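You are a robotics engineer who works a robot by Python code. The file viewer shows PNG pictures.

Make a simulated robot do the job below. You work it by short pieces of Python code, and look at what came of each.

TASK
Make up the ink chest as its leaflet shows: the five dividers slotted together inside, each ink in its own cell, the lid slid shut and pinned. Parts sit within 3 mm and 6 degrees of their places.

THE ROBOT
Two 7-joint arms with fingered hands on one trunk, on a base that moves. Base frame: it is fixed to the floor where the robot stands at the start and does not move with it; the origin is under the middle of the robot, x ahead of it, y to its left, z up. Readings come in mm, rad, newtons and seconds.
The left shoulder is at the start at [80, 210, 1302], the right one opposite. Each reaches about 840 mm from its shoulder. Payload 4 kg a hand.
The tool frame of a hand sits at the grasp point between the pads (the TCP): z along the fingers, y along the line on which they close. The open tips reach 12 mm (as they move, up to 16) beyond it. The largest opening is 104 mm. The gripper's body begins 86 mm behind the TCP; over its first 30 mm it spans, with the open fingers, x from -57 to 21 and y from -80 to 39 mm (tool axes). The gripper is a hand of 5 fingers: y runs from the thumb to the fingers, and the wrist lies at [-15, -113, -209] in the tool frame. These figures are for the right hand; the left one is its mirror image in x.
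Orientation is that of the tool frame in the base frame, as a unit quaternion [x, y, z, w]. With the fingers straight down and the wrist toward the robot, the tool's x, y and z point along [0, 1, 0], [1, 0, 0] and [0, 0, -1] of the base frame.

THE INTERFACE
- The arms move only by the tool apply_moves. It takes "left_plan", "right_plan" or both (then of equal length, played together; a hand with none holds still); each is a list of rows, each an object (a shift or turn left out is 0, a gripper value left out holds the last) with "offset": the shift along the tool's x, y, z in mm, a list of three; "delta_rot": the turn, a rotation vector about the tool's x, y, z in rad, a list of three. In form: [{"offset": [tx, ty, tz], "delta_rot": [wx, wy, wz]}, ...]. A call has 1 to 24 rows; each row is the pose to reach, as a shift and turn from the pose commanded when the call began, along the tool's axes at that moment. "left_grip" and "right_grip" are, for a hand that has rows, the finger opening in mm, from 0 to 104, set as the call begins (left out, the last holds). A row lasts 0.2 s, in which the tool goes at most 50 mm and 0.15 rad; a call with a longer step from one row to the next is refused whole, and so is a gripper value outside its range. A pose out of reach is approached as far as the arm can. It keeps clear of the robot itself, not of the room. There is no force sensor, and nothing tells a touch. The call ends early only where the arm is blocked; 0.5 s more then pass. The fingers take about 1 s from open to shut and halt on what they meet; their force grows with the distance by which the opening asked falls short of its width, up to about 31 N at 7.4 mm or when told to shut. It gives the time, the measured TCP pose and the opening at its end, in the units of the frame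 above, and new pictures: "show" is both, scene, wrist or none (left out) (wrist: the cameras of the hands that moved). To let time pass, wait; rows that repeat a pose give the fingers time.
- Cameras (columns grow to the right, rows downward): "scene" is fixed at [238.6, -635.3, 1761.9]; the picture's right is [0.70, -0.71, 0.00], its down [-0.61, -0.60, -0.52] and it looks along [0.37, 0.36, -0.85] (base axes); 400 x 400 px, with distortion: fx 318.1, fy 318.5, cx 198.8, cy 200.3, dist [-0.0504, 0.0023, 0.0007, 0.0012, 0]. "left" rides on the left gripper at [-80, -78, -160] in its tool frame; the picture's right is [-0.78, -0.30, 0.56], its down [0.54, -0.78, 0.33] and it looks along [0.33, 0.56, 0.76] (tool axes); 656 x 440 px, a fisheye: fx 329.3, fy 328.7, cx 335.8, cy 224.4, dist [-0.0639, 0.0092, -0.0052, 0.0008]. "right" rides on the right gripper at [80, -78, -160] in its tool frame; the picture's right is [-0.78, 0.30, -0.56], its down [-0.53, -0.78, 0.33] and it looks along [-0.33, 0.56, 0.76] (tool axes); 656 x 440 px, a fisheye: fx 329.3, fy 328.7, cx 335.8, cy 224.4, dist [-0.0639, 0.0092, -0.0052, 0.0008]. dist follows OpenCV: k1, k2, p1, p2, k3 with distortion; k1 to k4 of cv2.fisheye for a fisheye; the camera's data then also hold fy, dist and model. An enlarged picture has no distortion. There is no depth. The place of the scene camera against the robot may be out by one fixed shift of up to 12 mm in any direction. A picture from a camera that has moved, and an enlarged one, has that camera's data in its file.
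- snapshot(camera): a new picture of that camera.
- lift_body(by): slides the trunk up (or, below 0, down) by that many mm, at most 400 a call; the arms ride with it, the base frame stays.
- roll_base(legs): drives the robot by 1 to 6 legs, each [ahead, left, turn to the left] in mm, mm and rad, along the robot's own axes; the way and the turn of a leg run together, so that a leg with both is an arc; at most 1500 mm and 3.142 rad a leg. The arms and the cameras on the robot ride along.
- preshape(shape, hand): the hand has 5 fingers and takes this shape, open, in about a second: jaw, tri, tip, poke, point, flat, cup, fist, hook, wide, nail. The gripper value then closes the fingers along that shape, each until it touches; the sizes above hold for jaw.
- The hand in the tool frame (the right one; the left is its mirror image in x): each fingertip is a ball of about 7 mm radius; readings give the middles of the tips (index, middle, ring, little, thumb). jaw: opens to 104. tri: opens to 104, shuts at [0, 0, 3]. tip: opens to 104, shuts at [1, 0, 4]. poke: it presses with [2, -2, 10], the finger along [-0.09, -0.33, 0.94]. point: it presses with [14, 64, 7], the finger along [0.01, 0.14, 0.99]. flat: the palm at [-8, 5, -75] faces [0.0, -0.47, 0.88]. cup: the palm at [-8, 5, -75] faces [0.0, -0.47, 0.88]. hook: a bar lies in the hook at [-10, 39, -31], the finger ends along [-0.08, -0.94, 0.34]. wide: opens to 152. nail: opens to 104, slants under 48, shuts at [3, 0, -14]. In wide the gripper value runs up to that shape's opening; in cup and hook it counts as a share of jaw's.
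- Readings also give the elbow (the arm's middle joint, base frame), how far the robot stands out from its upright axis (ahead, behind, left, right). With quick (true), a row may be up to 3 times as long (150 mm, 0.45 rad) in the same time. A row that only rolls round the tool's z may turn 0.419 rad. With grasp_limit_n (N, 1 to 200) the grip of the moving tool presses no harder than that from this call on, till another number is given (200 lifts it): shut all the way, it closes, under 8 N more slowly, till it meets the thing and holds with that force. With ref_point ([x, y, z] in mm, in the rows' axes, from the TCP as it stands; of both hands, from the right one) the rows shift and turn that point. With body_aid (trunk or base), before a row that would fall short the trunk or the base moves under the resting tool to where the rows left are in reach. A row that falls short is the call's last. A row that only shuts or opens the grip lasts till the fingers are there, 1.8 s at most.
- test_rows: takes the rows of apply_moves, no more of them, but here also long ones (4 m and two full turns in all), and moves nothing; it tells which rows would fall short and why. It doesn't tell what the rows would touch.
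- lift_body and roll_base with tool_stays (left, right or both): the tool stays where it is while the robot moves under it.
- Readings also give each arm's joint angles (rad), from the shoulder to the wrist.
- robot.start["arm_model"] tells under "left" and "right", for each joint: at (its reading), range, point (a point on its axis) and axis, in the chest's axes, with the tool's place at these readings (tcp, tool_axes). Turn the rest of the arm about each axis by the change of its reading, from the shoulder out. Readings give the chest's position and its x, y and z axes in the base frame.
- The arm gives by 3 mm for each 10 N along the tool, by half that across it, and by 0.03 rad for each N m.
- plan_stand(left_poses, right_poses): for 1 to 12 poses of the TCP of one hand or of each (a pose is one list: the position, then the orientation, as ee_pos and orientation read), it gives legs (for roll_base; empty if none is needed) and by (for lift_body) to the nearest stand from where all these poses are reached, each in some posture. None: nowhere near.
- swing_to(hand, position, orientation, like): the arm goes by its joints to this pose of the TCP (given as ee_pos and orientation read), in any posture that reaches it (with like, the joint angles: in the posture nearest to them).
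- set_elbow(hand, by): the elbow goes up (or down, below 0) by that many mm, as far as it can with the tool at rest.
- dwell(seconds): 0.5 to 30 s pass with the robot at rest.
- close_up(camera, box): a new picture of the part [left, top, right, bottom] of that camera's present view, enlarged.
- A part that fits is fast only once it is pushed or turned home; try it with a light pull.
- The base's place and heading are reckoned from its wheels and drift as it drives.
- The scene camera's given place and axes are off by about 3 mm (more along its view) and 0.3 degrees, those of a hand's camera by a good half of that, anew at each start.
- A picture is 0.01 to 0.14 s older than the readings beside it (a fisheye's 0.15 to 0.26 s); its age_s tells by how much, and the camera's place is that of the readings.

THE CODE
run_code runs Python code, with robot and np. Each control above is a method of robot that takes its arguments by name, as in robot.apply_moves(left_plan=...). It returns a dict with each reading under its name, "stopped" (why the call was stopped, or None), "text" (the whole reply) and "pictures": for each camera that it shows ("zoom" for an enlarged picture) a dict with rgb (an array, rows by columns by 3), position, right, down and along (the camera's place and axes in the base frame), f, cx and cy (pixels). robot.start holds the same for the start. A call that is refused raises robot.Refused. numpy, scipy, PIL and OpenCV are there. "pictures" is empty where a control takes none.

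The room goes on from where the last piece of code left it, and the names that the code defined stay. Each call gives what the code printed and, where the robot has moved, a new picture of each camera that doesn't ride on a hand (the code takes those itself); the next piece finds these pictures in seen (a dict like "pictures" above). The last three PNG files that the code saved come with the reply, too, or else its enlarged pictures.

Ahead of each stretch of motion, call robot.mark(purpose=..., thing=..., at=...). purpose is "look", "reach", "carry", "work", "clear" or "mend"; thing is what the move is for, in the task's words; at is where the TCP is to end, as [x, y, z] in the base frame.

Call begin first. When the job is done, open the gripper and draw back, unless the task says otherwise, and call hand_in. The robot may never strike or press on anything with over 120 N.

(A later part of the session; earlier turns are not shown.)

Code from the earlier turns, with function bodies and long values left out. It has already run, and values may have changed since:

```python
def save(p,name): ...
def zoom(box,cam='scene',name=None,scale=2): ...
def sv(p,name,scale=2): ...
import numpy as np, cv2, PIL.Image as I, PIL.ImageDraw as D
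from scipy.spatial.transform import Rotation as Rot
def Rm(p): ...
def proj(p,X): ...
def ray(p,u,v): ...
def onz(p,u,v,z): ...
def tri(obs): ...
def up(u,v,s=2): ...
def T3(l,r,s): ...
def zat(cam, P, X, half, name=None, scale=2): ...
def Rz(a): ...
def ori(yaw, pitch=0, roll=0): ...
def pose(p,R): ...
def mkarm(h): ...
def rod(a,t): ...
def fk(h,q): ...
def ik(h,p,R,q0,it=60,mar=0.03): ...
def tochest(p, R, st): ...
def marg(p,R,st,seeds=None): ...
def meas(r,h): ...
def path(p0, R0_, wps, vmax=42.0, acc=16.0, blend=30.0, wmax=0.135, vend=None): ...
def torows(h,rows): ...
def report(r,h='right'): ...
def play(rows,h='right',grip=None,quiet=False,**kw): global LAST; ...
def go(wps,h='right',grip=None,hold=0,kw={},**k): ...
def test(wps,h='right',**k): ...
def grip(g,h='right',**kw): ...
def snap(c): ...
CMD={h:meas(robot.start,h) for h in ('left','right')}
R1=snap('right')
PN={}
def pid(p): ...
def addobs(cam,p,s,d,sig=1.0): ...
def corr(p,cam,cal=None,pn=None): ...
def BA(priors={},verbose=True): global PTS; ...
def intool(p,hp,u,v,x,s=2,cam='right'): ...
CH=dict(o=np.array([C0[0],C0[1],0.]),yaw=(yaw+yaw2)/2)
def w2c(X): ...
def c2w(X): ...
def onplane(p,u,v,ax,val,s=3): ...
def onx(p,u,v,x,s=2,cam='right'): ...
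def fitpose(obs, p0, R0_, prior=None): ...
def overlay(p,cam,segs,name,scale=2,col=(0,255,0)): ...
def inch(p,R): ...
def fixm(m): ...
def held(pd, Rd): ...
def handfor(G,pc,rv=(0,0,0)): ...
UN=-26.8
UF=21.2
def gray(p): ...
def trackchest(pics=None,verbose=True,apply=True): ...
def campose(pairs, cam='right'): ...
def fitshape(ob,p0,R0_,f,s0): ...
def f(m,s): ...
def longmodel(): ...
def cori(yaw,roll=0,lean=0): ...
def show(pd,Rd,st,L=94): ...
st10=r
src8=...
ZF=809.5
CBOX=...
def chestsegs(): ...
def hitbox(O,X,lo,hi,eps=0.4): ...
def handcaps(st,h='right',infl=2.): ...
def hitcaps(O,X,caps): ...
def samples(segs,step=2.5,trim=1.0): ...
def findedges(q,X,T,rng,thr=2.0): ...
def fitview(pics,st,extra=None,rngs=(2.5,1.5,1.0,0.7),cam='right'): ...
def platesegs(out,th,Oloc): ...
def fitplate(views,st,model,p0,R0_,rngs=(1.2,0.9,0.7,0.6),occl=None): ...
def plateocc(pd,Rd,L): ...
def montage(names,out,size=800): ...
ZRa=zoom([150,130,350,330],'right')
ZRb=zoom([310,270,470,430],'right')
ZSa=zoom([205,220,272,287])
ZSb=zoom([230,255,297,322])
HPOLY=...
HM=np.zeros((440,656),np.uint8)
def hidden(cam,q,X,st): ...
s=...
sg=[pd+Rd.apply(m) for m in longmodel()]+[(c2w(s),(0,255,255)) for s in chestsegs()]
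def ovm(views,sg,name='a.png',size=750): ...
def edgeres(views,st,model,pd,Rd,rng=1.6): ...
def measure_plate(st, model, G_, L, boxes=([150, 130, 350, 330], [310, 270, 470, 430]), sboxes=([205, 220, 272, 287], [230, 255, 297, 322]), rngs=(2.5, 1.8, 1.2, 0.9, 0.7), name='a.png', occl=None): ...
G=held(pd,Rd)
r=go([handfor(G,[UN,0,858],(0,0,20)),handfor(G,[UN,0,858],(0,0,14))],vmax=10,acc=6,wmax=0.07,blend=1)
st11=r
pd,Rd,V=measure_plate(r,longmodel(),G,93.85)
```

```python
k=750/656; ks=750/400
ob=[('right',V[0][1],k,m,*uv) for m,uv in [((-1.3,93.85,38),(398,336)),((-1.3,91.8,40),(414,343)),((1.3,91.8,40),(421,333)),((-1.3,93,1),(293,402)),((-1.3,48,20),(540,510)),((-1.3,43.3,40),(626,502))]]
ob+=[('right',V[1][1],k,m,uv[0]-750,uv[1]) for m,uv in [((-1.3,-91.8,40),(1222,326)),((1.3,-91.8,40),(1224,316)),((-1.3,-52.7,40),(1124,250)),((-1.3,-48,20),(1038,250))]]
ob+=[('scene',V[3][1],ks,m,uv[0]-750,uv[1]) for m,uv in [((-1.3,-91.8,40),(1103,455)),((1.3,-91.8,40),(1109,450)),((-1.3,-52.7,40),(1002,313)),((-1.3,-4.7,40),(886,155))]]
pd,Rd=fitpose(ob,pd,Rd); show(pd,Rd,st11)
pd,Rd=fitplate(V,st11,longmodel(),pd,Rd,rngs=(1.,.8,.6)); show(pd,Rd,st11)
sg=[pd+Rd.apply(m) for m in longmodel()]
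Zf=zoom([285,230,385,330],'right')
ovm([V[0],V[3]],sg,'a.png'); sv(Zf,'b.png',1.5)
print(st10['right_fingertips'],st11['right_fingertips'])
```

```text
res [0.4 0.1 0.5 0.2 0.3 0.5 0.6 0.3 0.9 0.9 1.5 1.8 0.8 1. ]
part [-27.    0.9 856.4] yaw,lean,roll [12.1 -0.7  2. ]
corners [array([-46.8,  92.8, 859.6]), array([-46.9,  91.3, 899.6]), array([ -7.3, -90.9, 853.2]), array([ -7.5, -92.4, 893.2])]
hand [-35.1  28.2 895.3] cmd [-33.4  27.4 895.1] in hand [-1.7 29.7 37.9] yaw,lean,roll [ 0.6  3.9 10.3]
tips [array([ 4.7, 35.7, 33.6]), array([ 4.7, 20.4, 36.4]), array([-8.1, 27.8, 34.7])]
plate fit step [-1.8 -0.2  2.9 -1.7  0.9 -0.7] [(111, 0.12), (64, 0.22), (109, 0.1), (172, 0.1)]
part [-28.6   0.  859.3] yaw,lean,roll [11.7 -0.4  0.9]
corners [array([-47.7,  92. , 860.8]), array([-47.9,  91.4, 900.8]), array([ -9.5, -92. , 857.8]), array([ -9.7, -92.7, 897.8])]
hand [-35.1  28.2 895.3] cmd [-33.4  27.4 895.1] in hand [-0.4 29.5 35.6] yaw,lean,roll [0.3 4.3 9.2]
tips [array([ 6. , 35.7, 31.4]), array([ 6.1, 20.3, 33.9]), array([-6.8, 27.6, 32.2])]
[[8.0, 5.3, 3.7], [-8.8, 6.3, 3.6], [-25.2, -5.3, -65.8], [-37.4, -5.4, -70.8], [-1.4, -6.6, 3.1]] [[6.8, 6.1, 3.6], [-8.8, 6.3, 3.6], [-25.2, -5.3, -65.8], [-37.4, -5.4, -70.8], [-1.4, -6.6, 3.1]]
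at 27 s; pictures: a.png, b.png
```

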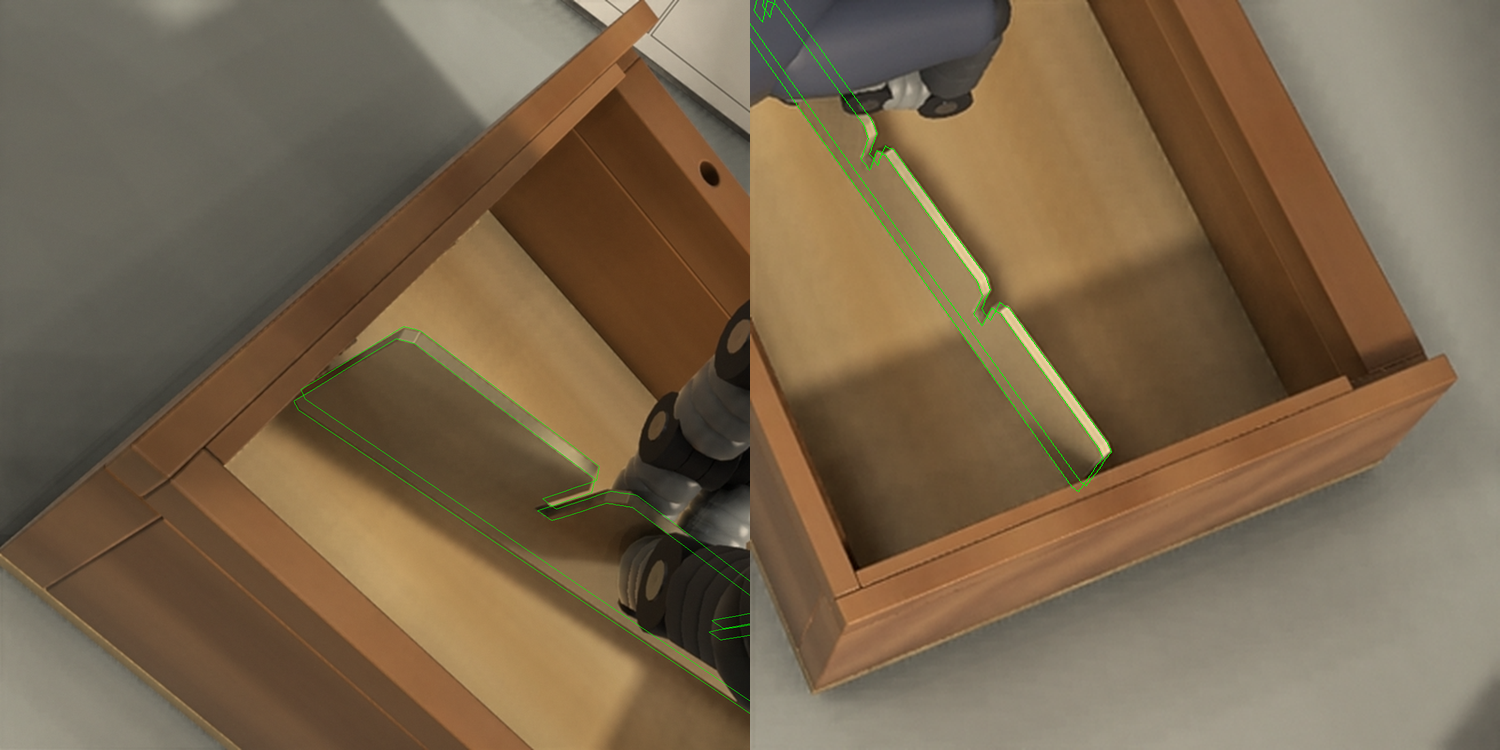

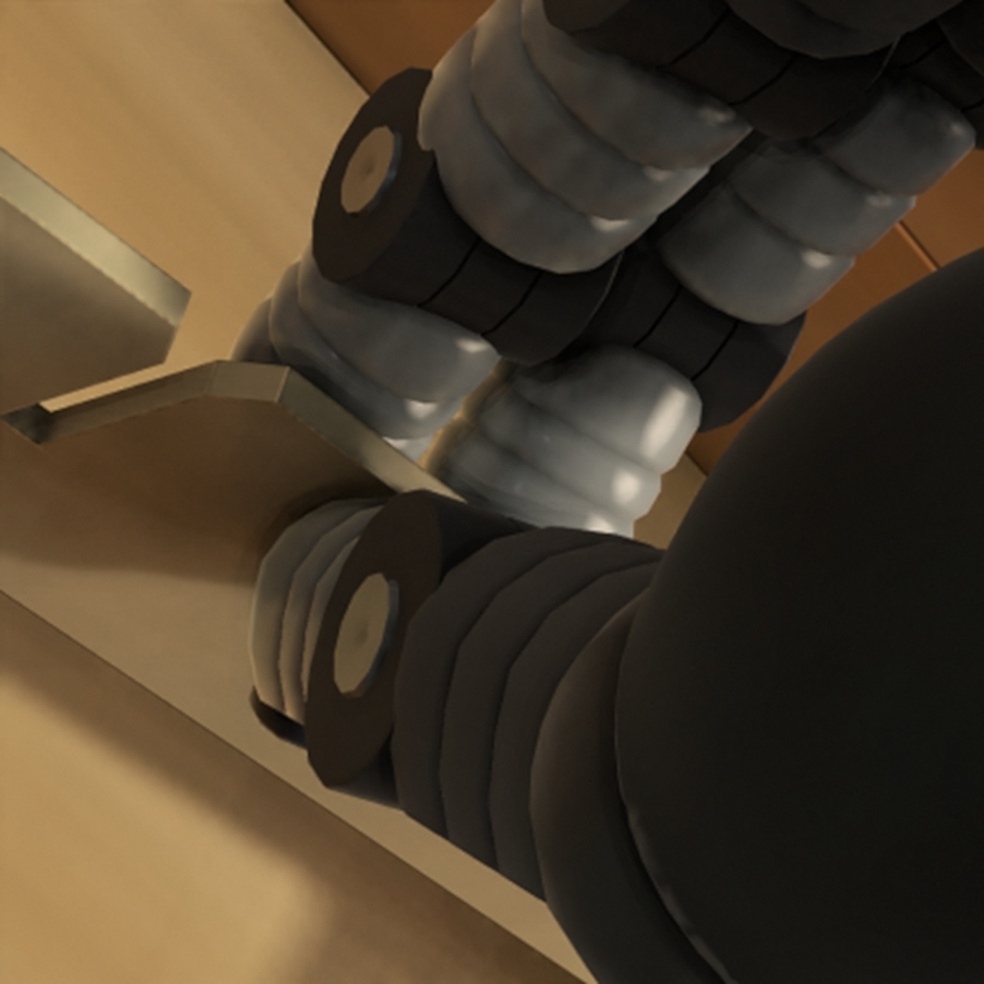

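```python
G=held(pd,Rd)
r=go([handfor(G,[UN,0,856],(0,0,8)),handfor(G,[UN,0,855.5],(0,0,0))],vmax=8,acc=5,wmax=0.06,blend=1); st12=r
print(r['right_fingertips'])
pd,Rd,V=measure_plate(r,longmodel(),G,93.85,rngs=(1.5,1.2,1,.8,.6))
```

```text
t 28.8 right pos [ 550.1 -487.5  891.2] err [-2.   1.3  0.4] rot err(mrad) [ 1.4 -0.5 -0.5] gap 0.0 stopped None
[[6.8, 6.1, 3.6], [-8.8, 6.3, 3.6], [-25.2, -5.3, -65.8], [-37.4, -5.4, -70.8], [-1.4, -6.6, 3.1]]
chest [563.73, -525.27, -24.56] moved [ 0. -0.] 0.01 n 10 rms 0.06
view [ -9.2 -10.   -1.2  -2.1   3.1   1. ] n 357 med 0.11
plate fit step [-0.9 -1.1 -0.9 -2.2  0.6 -1.6] [(97, 0.17), (58, 0.08), (99, 0.12), (166, 0.12)]
part [-27.2  -1.4 854.6] yaw,lean,roll [-0.9 -0.2 -1.3]
corners [array([-25.7,  92.4, 852.5]), array([-25.8,  93.3, 892.5]), array([-28.7, -95.2, 856.7]), array([-28.8, -94.3, 896.6])]
hand [-28.1  28.7 891.2] cmd [-25.7  28.3 890.8] in hand [-1.3 29.2 37.3] yaw,lean,roll [-0.8  4.3  7.9]
tips [array([ 5. , 35.6, 33.2]), array([ 5.4, 20.2, 35.4]), array([-7.6, 27.3, 34. ])]
at 29 s; pictures: scene, a.png, b.png
```

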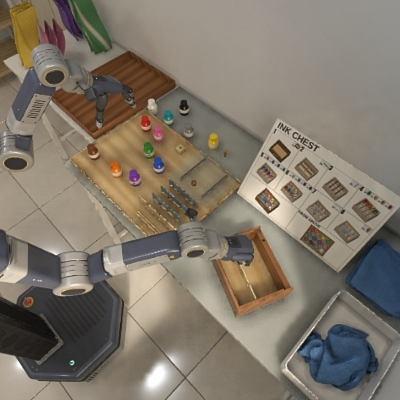

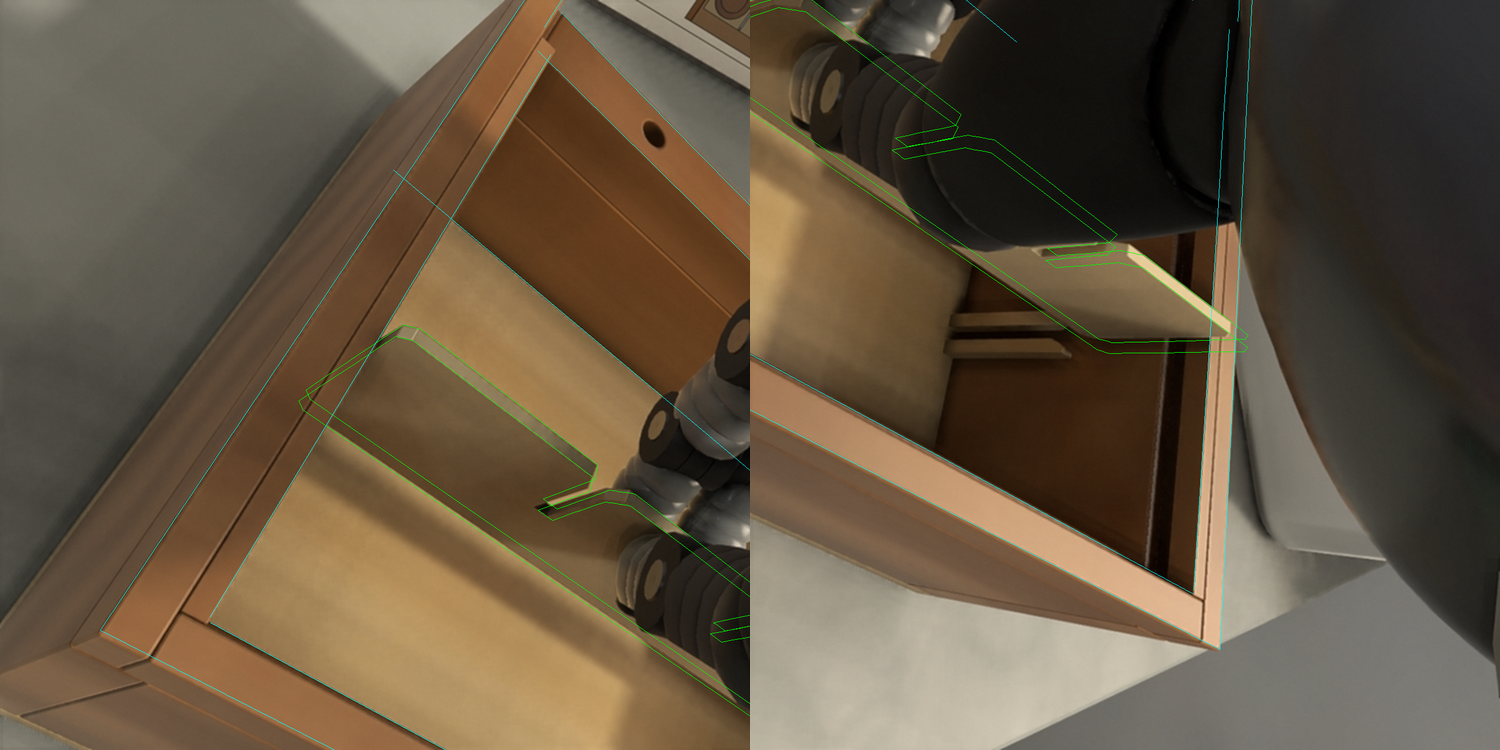

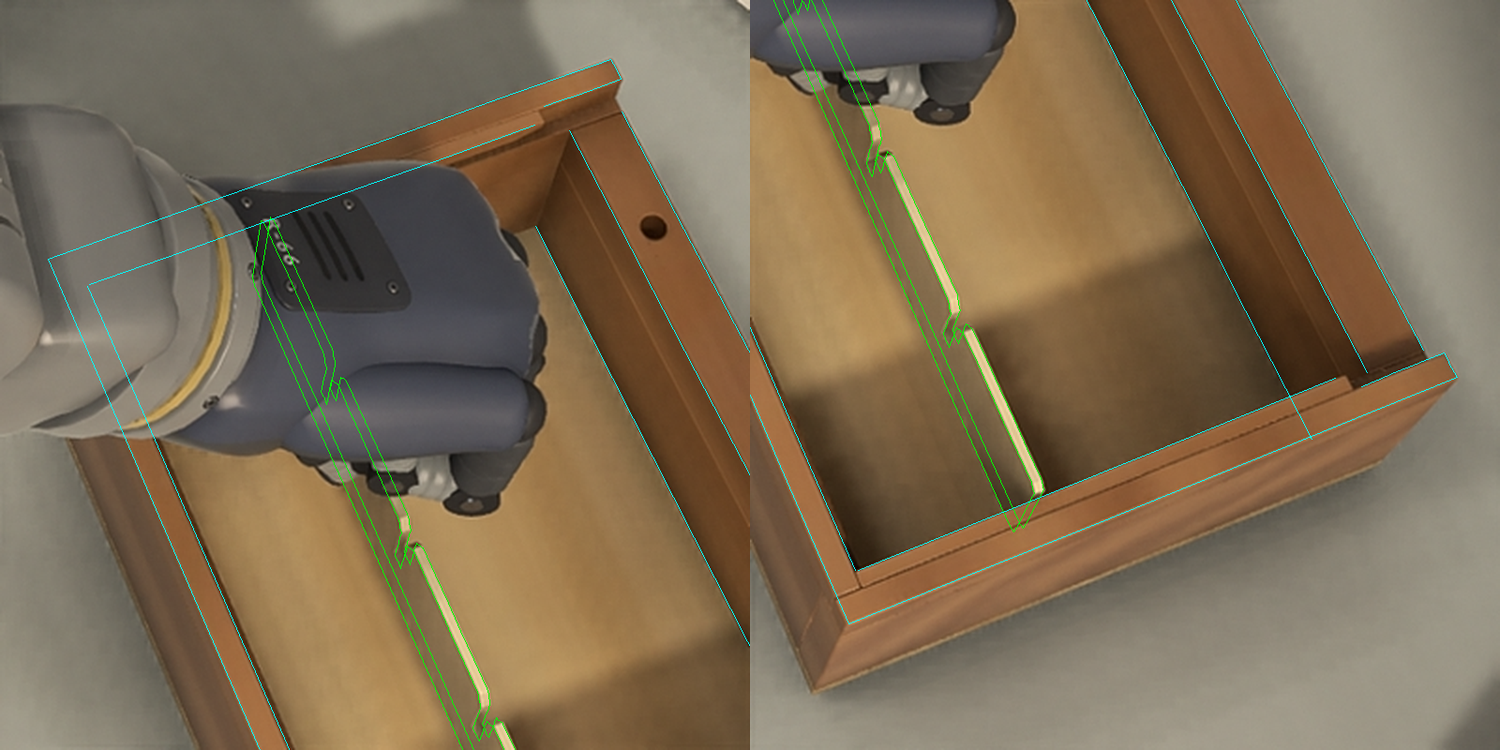

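```python
ob=[('right',V[0][1],k,m,*uv) for m,uv in [((-1.3,93.85,38),(396,334)),((-1.3,91.8,40),(411,339)),((1.3,91.8,40),(418,328)),((-1.3,48,20),(542,513)),((-1.3,43.3,40),(628,503))]]
ob+=[('right',V[1][1],k,m,uv[0]-750,uv[1]) for m,uv in [((-1.3,-91.8,40),(1228,334)),((1.3,-91.8,40),(1230,323)),((-1.3,-52.7,40),(1127,253)),((-1.3,-48,20),(1037,251)),((-1.3,-93,1),(1097,338))]]
ob+=[('scene',V[3][1],ks,m,uv[0]-750,uv[1]) for m,uv in [((0,-91.8,40),(1038,489)),((0,-52.7,40),(969,330)),((0,-4.7,40),(888,156)),((0,-43.3,40),(955,299))]]
pd,Rd=fitpose(ob,pd,Rd); show(pd,Rd,st12)
G=held(pd,Rd)
r=go([handfor(G,[UN,0.3,853],(0,0,0)),handfor(G,[UN,0.3,836],(0,0,0))],vmax=5,acc=3,wmax=0.03,blend=0.5); st13=r
print(r['right_fingertips'])
pd,Rd,V=measure_plate(r,longmodel(),G,93.85,rngs=(1.2,1,.8,.6))
```

```text
res [0.3 0.2 0.2 0.5 0.3 0.4 0.2 1.3 0.6 2.5 2.3 0.8 0.8 0.6]
part [-25.7   0.2 852.8] yaw,lean,roll [-0.  -1.   0.3]
corners [array([-25.6,  94.2, 853.3]), array([-26.3,  94. , 893.3]), array([-25.8, -93.8, 852.3]), array([-26.5, -94. , 892.3])]
hand [-28.1  28.7 891.2] cmd [-25.7  28.3 890.8] in hand [-1.8 28.7 38.3] yaw,lean,roll [-0.1  3.4  9.5]
tips [array([ 4.5, 34.9, 34. ]), array([ 4.8, 19.5, 36.6]), array([-8.2, 26.7, 35.1])]
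t 30.5 right pos [ 549.2 -488.6  873.5] err [-2.6 -0.3 -0.4] rot err(mrad) [ 0.8 -2.5  1.8] gap 0.0 stopped None
[[6.8, 6.1, 3.6], [-8.8, 6.3, 3.6], [-25.2, -5.3, -65.8], [-37.4, -5.4, -70.8], [-0.2, -5.8, 2.8]]
chest [563.73, -525.26, -24.58] moved [0. 0.] -0.01 n 10 rms 0.06
view [-5.9 -8.5 -1.  -1.2  1.1  0.1] n 326 med 0.08
plate fit step [-0.3  0.1  0.7  1.  -0.  -0.2] [(88, 0.11), (53, 0.1), (81, 0.11), (151, 0.11)]
part [-27.1   0.3 836.7] yaw,lean,roll [-0.1  0.2  0.5]
corners [array([-27. ,  94.1, 837.5]), array([-26.8,  93.8, 877.5]), array([-27.3, -93.6, 835.9]), array([-27.2, -93.9, 875.9])]
hand [-28.5  27.3 873.5] cmd [-26.2  28.6 873.9] in hand [-1.5 27.3 36.6] yaw,lean,roll [-0.3  3.7 10. ]
tips [array([ 4.8, 33.5, 32.2]), array([ 5. , 18.1, 34.9]), array([-7.1, 26.6, 33.5])]
at 31 s; pictures: scene, a.png, b.png
```

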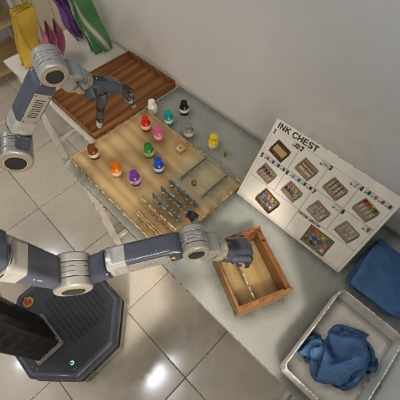

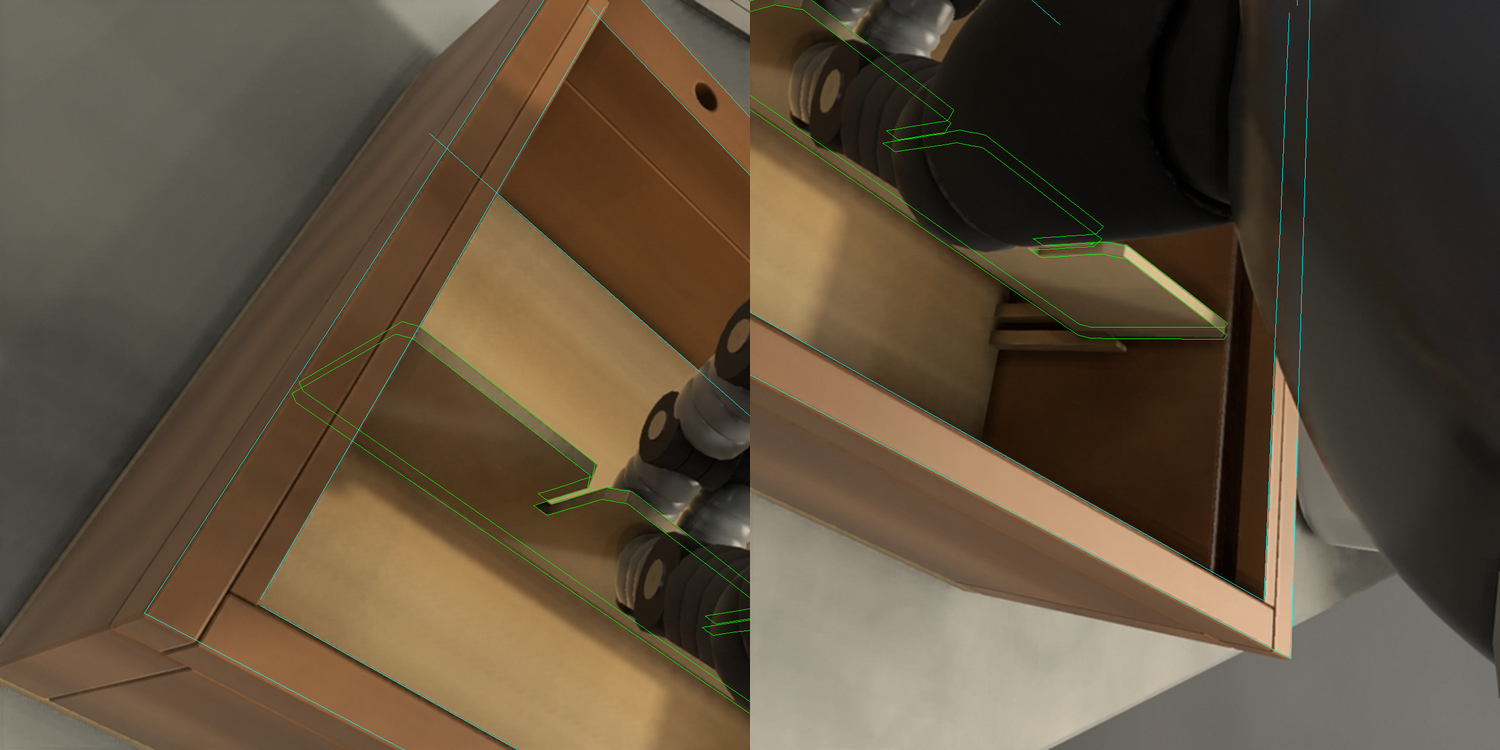

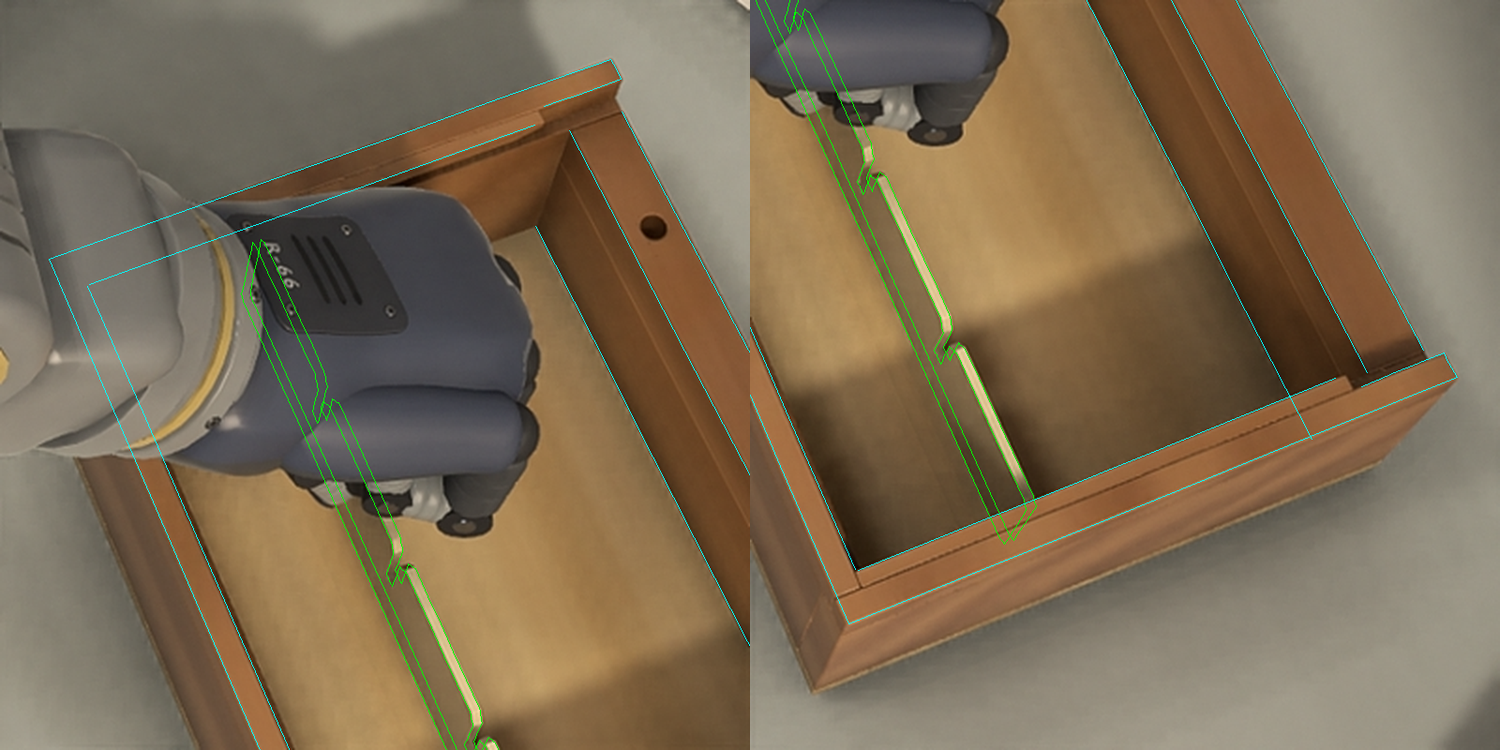

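```python
G=held(pd,Rd)
r=go([handfor(G,[-27,0.3,808.8],(0,0,0))],vmax=7,acc=4,wmax=0.03)
pd,Rd,V=measure_plate(r,longmodel(),G,93.85,rngs=(1.2,1,.8,.6))
```

```text
t 32.2 right pos [ 550.5 -487.2  845.7] err [-1.4  0.8 -0.1] rot err(mrad) [-1.8  1.4 -1. ] gap 0.0 stopped None
chest [564.05, -523.79, -24.95] moved [-0.3  1.5] -0.37 n 10 rms 0.05
view [ 2.1 -0.1  1.9  0.7  1.2 -1.8] n 271 med 0.11
plate fit step [-1.1 -2.2  1.7 -1.2 -1.9 -0.9] [(61, 0.06), (54, 0.08), (74, 0.0), (150, 0.0)]
part [-26.7  -3.8 810.5] yaw,lean,roll [-0.1 -1.3 -0.1]
corners [array([-26.5,  90.1, 810.3]), array([-27.4,  90.1, 850.3]), array([-26.9, -97.6, 810.8]), array([-27.8, -97.6, 850.8])]
hand [-27.7  27.5 845.7] cmd [-26.1  27.3 845.8] in hand [-0.3 31.2 35.2] yaw,lean,roll [-0.9  2.4 10. ]
tips [array([ 5.8, 37.4, 30.7]), array([ 5.8, 20.7, 34.1]), array([-6. , 30.4, 32.3])]
at 32 s; pictures: scene, a.png, b.png
```

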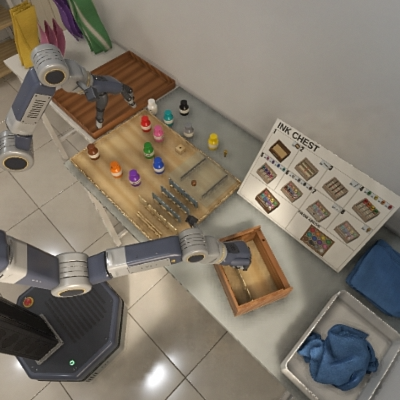

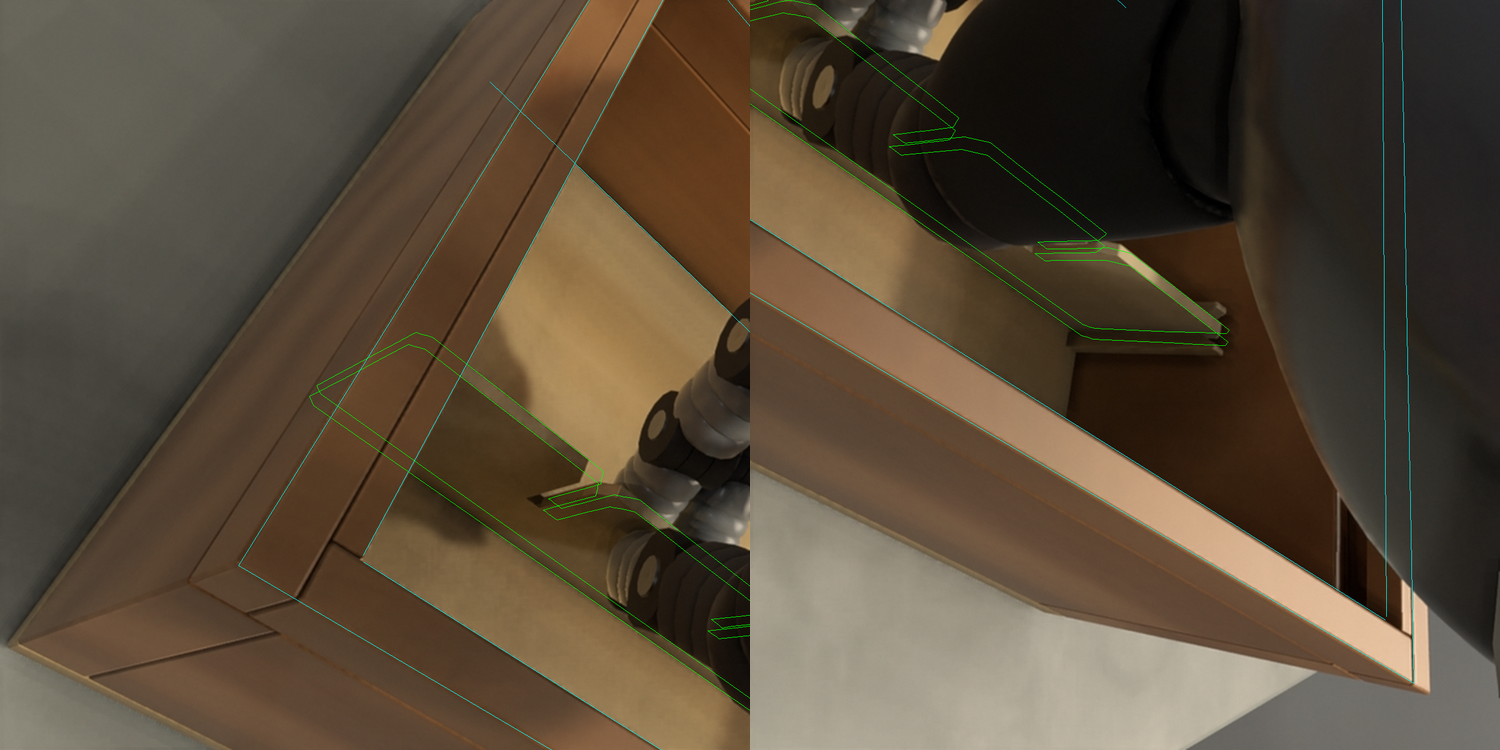

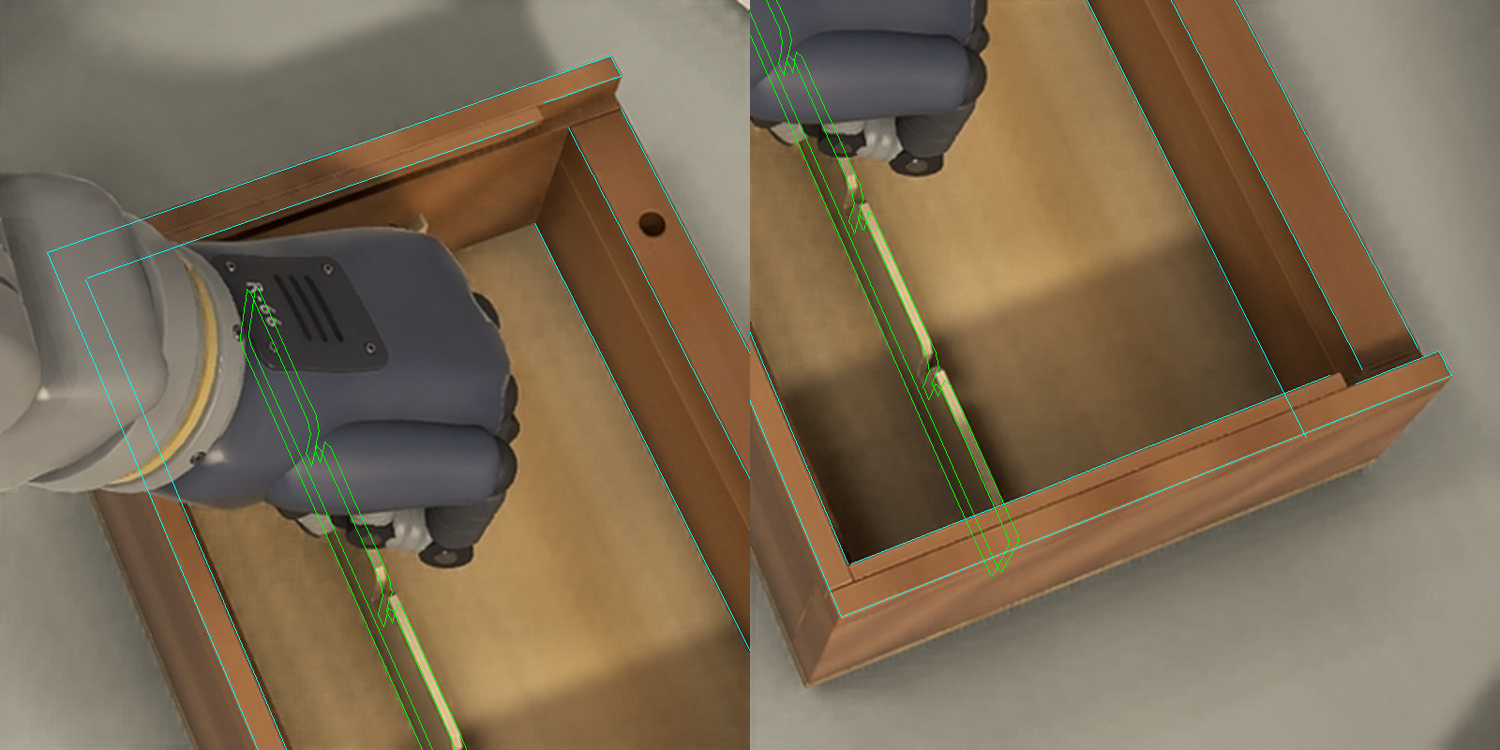

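```python
p0,R0_=CMD['right']
robot.mark(purpose='clear',thing='first long divider',at=(p0+[0,0,80]).tolist())
r=play([(p0,Rz(CH['yaw'])*Rot.from_euler('y',2,degrees=True)*Rz(-CH['yaw'])*R0_)]*2,grip=8)
robot.mark(purpose='reach',thing='second long divider',at=[504.4,-158.5,842])
r=go([(p0+[1,0,85],cori(0,-4,0)),([504.4,-158.5,930],ori(0)),([504.4,-158.5,868],ori(0))],blend=[25,40],acc=14,grip=12)
st=r; trackchest()
Za=zoom([195,170,425,400],'right'); Zb=zoom([205,225,300,320])
print(r['right_fingertips'])
l2=[np.array([504.8,-182.6,805.5])+m for m in longmodel()]
overlay(Za,'right',l2,'a.png',1); overlay(Zb,'scene',[c2w(m+[UN,0,ZF]) for m in longmodel()],'b.png',2)
```

```text
t 33.1 right pos [ 550.6 -487.4  844.7] err [-1.3  0.6 -1.1] rot err(mrad) [-4.5 -0.9 -2.1] gap 5.0 stopped None
t 36.9 right pos [ 502.8 -157.1  865.7] err [-1.6  1.4 -2.3] rot err(mrad) [ 0.  -2.8 -5.7] gap 11.9 stopped None
chest [564.12, -523.3, -25.01] moved [-0.1  0.5] -0.06 n 12 rms 0.13
[[8.4, 13.1, 3.6], [-9.6, 13.0, 3.7], [-25.4, -8.0, -54.9], [-37.5, -7.5, -62.3], [0.0, -13.9, 2.8]]
at 37 s; pictures: scene, a.png, b.png
```

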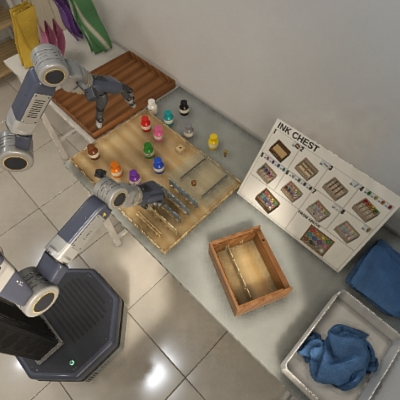

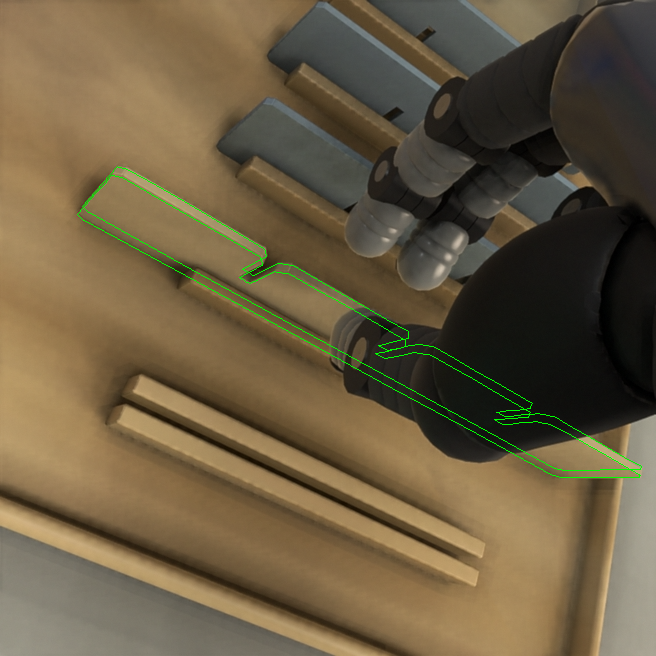

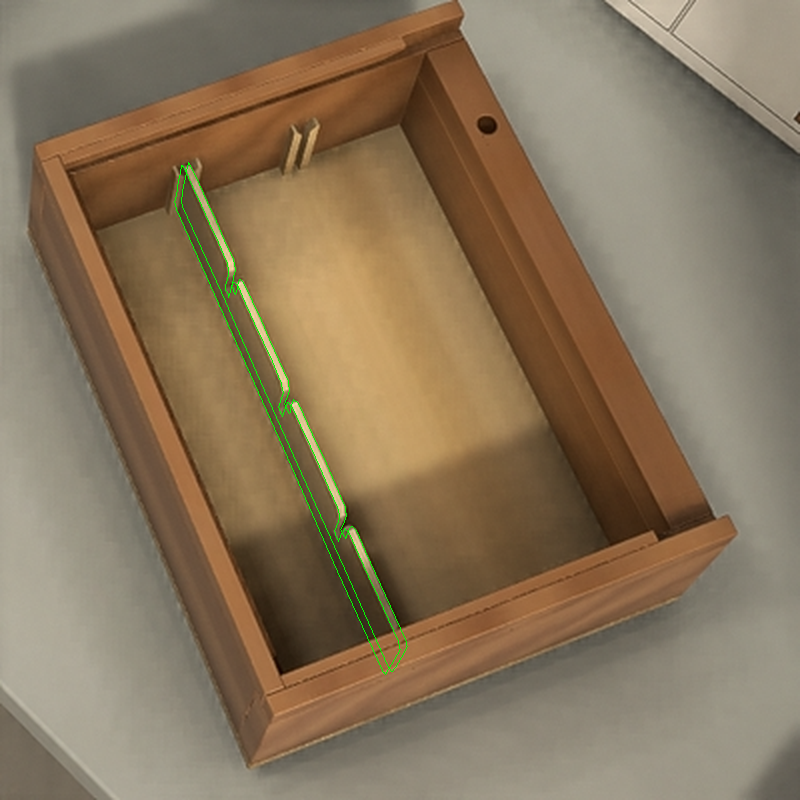

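```python
err=meas(st,'right')[0]-CMD['right'][0]
r=go([(np.array([504.8,-157,841.5])-err,ori(0))],vmax=16,acc=10)
r=play([CMD['right']],'right',0,grasp_limit_n=18); print(r['right_fingertips'])
G=held(np.array([504.8,-182.6,805.5]),Rz(0)); print(G[0])
e=handfor(G,[12,0,860],(0,0,25))
robot.mark(purpose='carry',thing='second long divider',at=handfor(G,[UF,0,809.5])[0].tolist())
p0,R0_=CMD['right']
r=go([(p0+[0,0,105],R0_),(e[0]+[0,0,55],e[1]),e],blend=[45,18],acc=12,vend=4); st=r
print(r['right_fingertips'])
pd,Rd,V=measure_plate(r,longmodel(),G,93.85,rngs=(3,2.5,1.8,1.2,1,.8,.6))
```

```text
t 37.8 right pos [ 505.6 -157.7  844.2] err [-0.8  0.7  0.4] rot err(mrad) [ 0.   0.  -5.7] gap 11.9 stopped None
t 38.7 right pos [ 505.4 -157.6  844.2] err [-1.   0.8  0.4] rot err(mrad) [ 0.   0.  -5.7] gap 0.0 stopped None
[[8.9, 5.7, 2.7], [-9.1, 5.8, 5.0], [-24.6, -6.0, -56.0], [-35.6, -8.3, -62.2], [-0.7, -6.7, 2.5]]
[ 1.6 24.2 38.3]
t 42.9 right pos [ 573.7 -503.5  897.9] err [-2.9  0.7 -0.4] rot err(mrad) [-0.  -2.8 -5.5] gap 0.0 stopped None
[[8.5, 5.9, 4.3], [-9.1, 5.8, 5.0], [-24.4, -5.1, -64.7], [-37.2, -6.2, -71.4], [0.6, -3.9, 3.3]]
chest [564.12, -523.27, -25.01] moved [-0.  0.] -0.0 n 8 rms 0.13
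view [-1.2 -4.5  2.4 -0.8  0.7  2.2] n 240 med 0.07
plate fit step [-0.3 -0.3  1.   0.3  5.4 -0.1] [(121, 0.15), (41, 0.05), (72, 0.12), (152, 0.12)]
part [ 11.9  -0.4 861. ] yaw,lean,roll [25.   3.1  0.1]
corners [array([-27.7,  84.7, 861.2]), array([-25.7,  85.5, 901.2]), array([ 51.5, -85.5, 860.8]), array([ 53.5, -84.7, 900.7])]
hand [  0.3  22.  897.9] cmd [  3.2  22.6 898.3] in hand [-3.  25.3 36.7] yaw,lean,roll [0.3 3.3 0.1]
tips [array([ 3.1, 33.7, 32.7]), array([ 3. , 16.1, 32.1]), array([-6.7, 25.9, 33.2])]
at 43 s; pictures: scene, a.png, b.png
```

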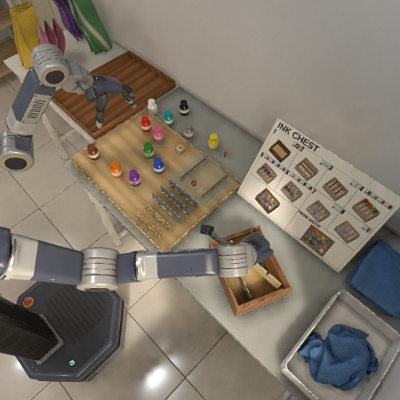

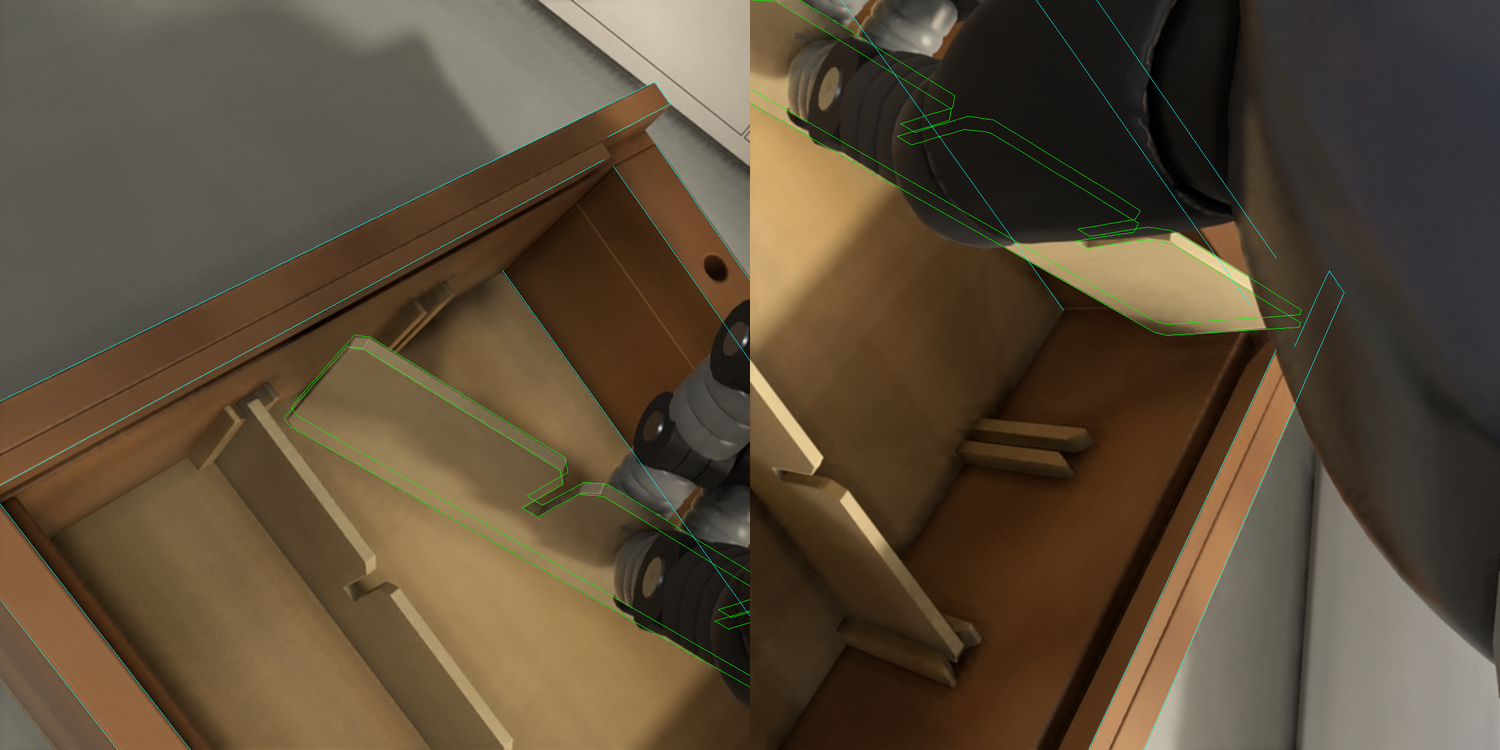

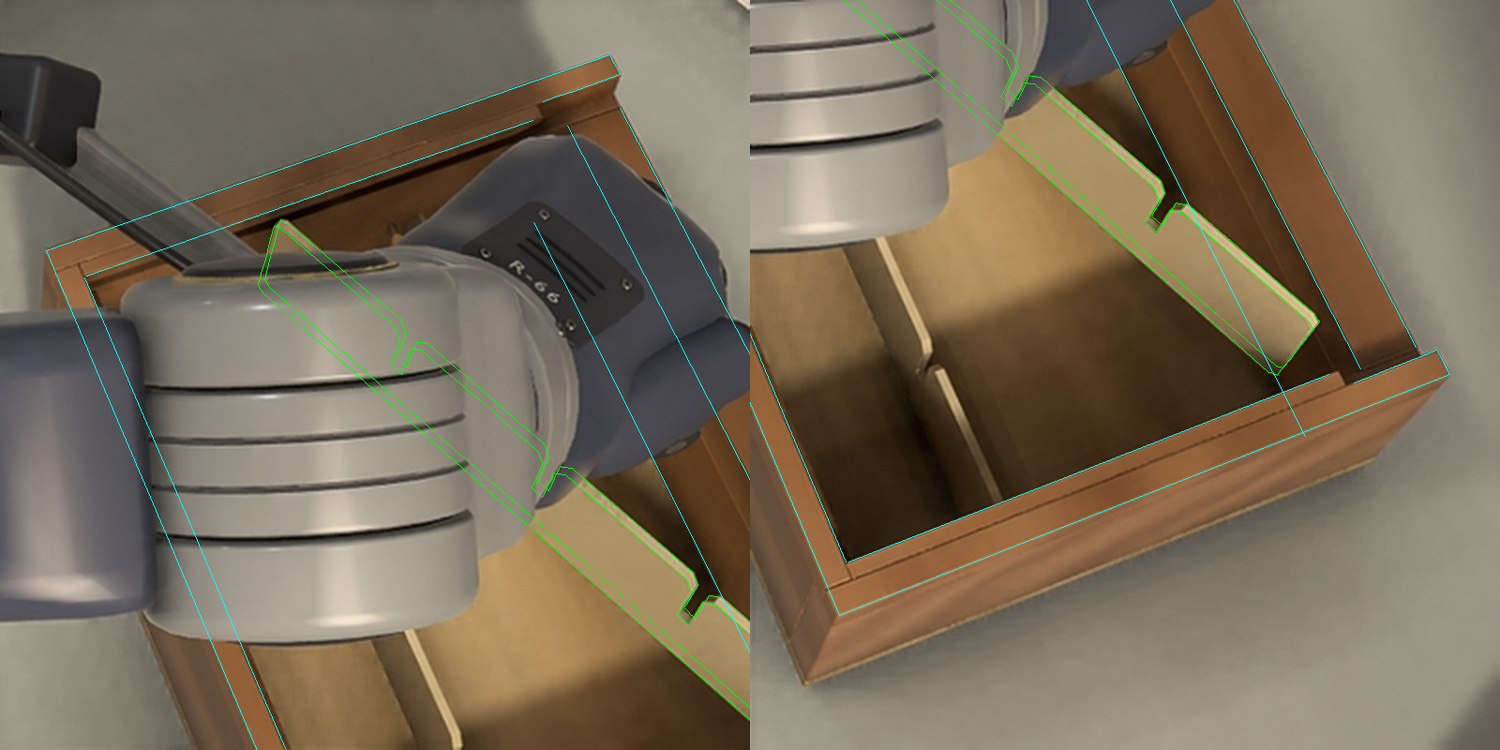

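```python
G=held(pd,Rd)
r=go([handfor(G,[UF,0,856],(0,1,10))],vmax=12,acc=6,wmax=0.09); st=r
pd,Rd,V=measure_plate(r,longmodel(),G,93.85,rngs=(1.8,1.4,1.2,1,.8,.6))
```

```text
t 44.3 right pos [ 589.5 -507.9  893.1] err [-0.6  0.8 -0.2] rot err(mrad) [0.5 2.4 0. ] gap 0.0 stopped None
chest [564.16, -523.3, -25.03] moved [ 0. -0.] -0.01 n 10 rms 1.32
view [-0.6 -5.7  3.6 -1.9  1.1  0.3] n 217 med 0.08
plate fit step [-0.9 -2.4  0.9 -4.2  0.5 -3.2] [(137, 0.1), (40, 0.29), (91, 0.11), (139, 0.11)]
part [ 21.3  -2.5 856.9] yaw,lean,roll [ 8.1  0.6 -2.3]
corners [array([  8. ,  90.3, 853.1]), array([  8.2,  91.9, 893.1]), array([ 34.6, -95.4, 860.7]), array([ 34.8, -93.7, 900.6])]
hand [ 16.4  24.7 893.1] cmd [ 17.4  24.3 893.3] in hand [-1.3 26.2 37.3] yaw,lean,roll [-1.9  2.6 -2.3]
tips [array([ 4.9, 33. , 33.1]), array([ 4.5, 14.5, 33.7]), array([-7.6, 25.1, 33.4])]
at 44 s; pictures: scene, a.png, b.png
```

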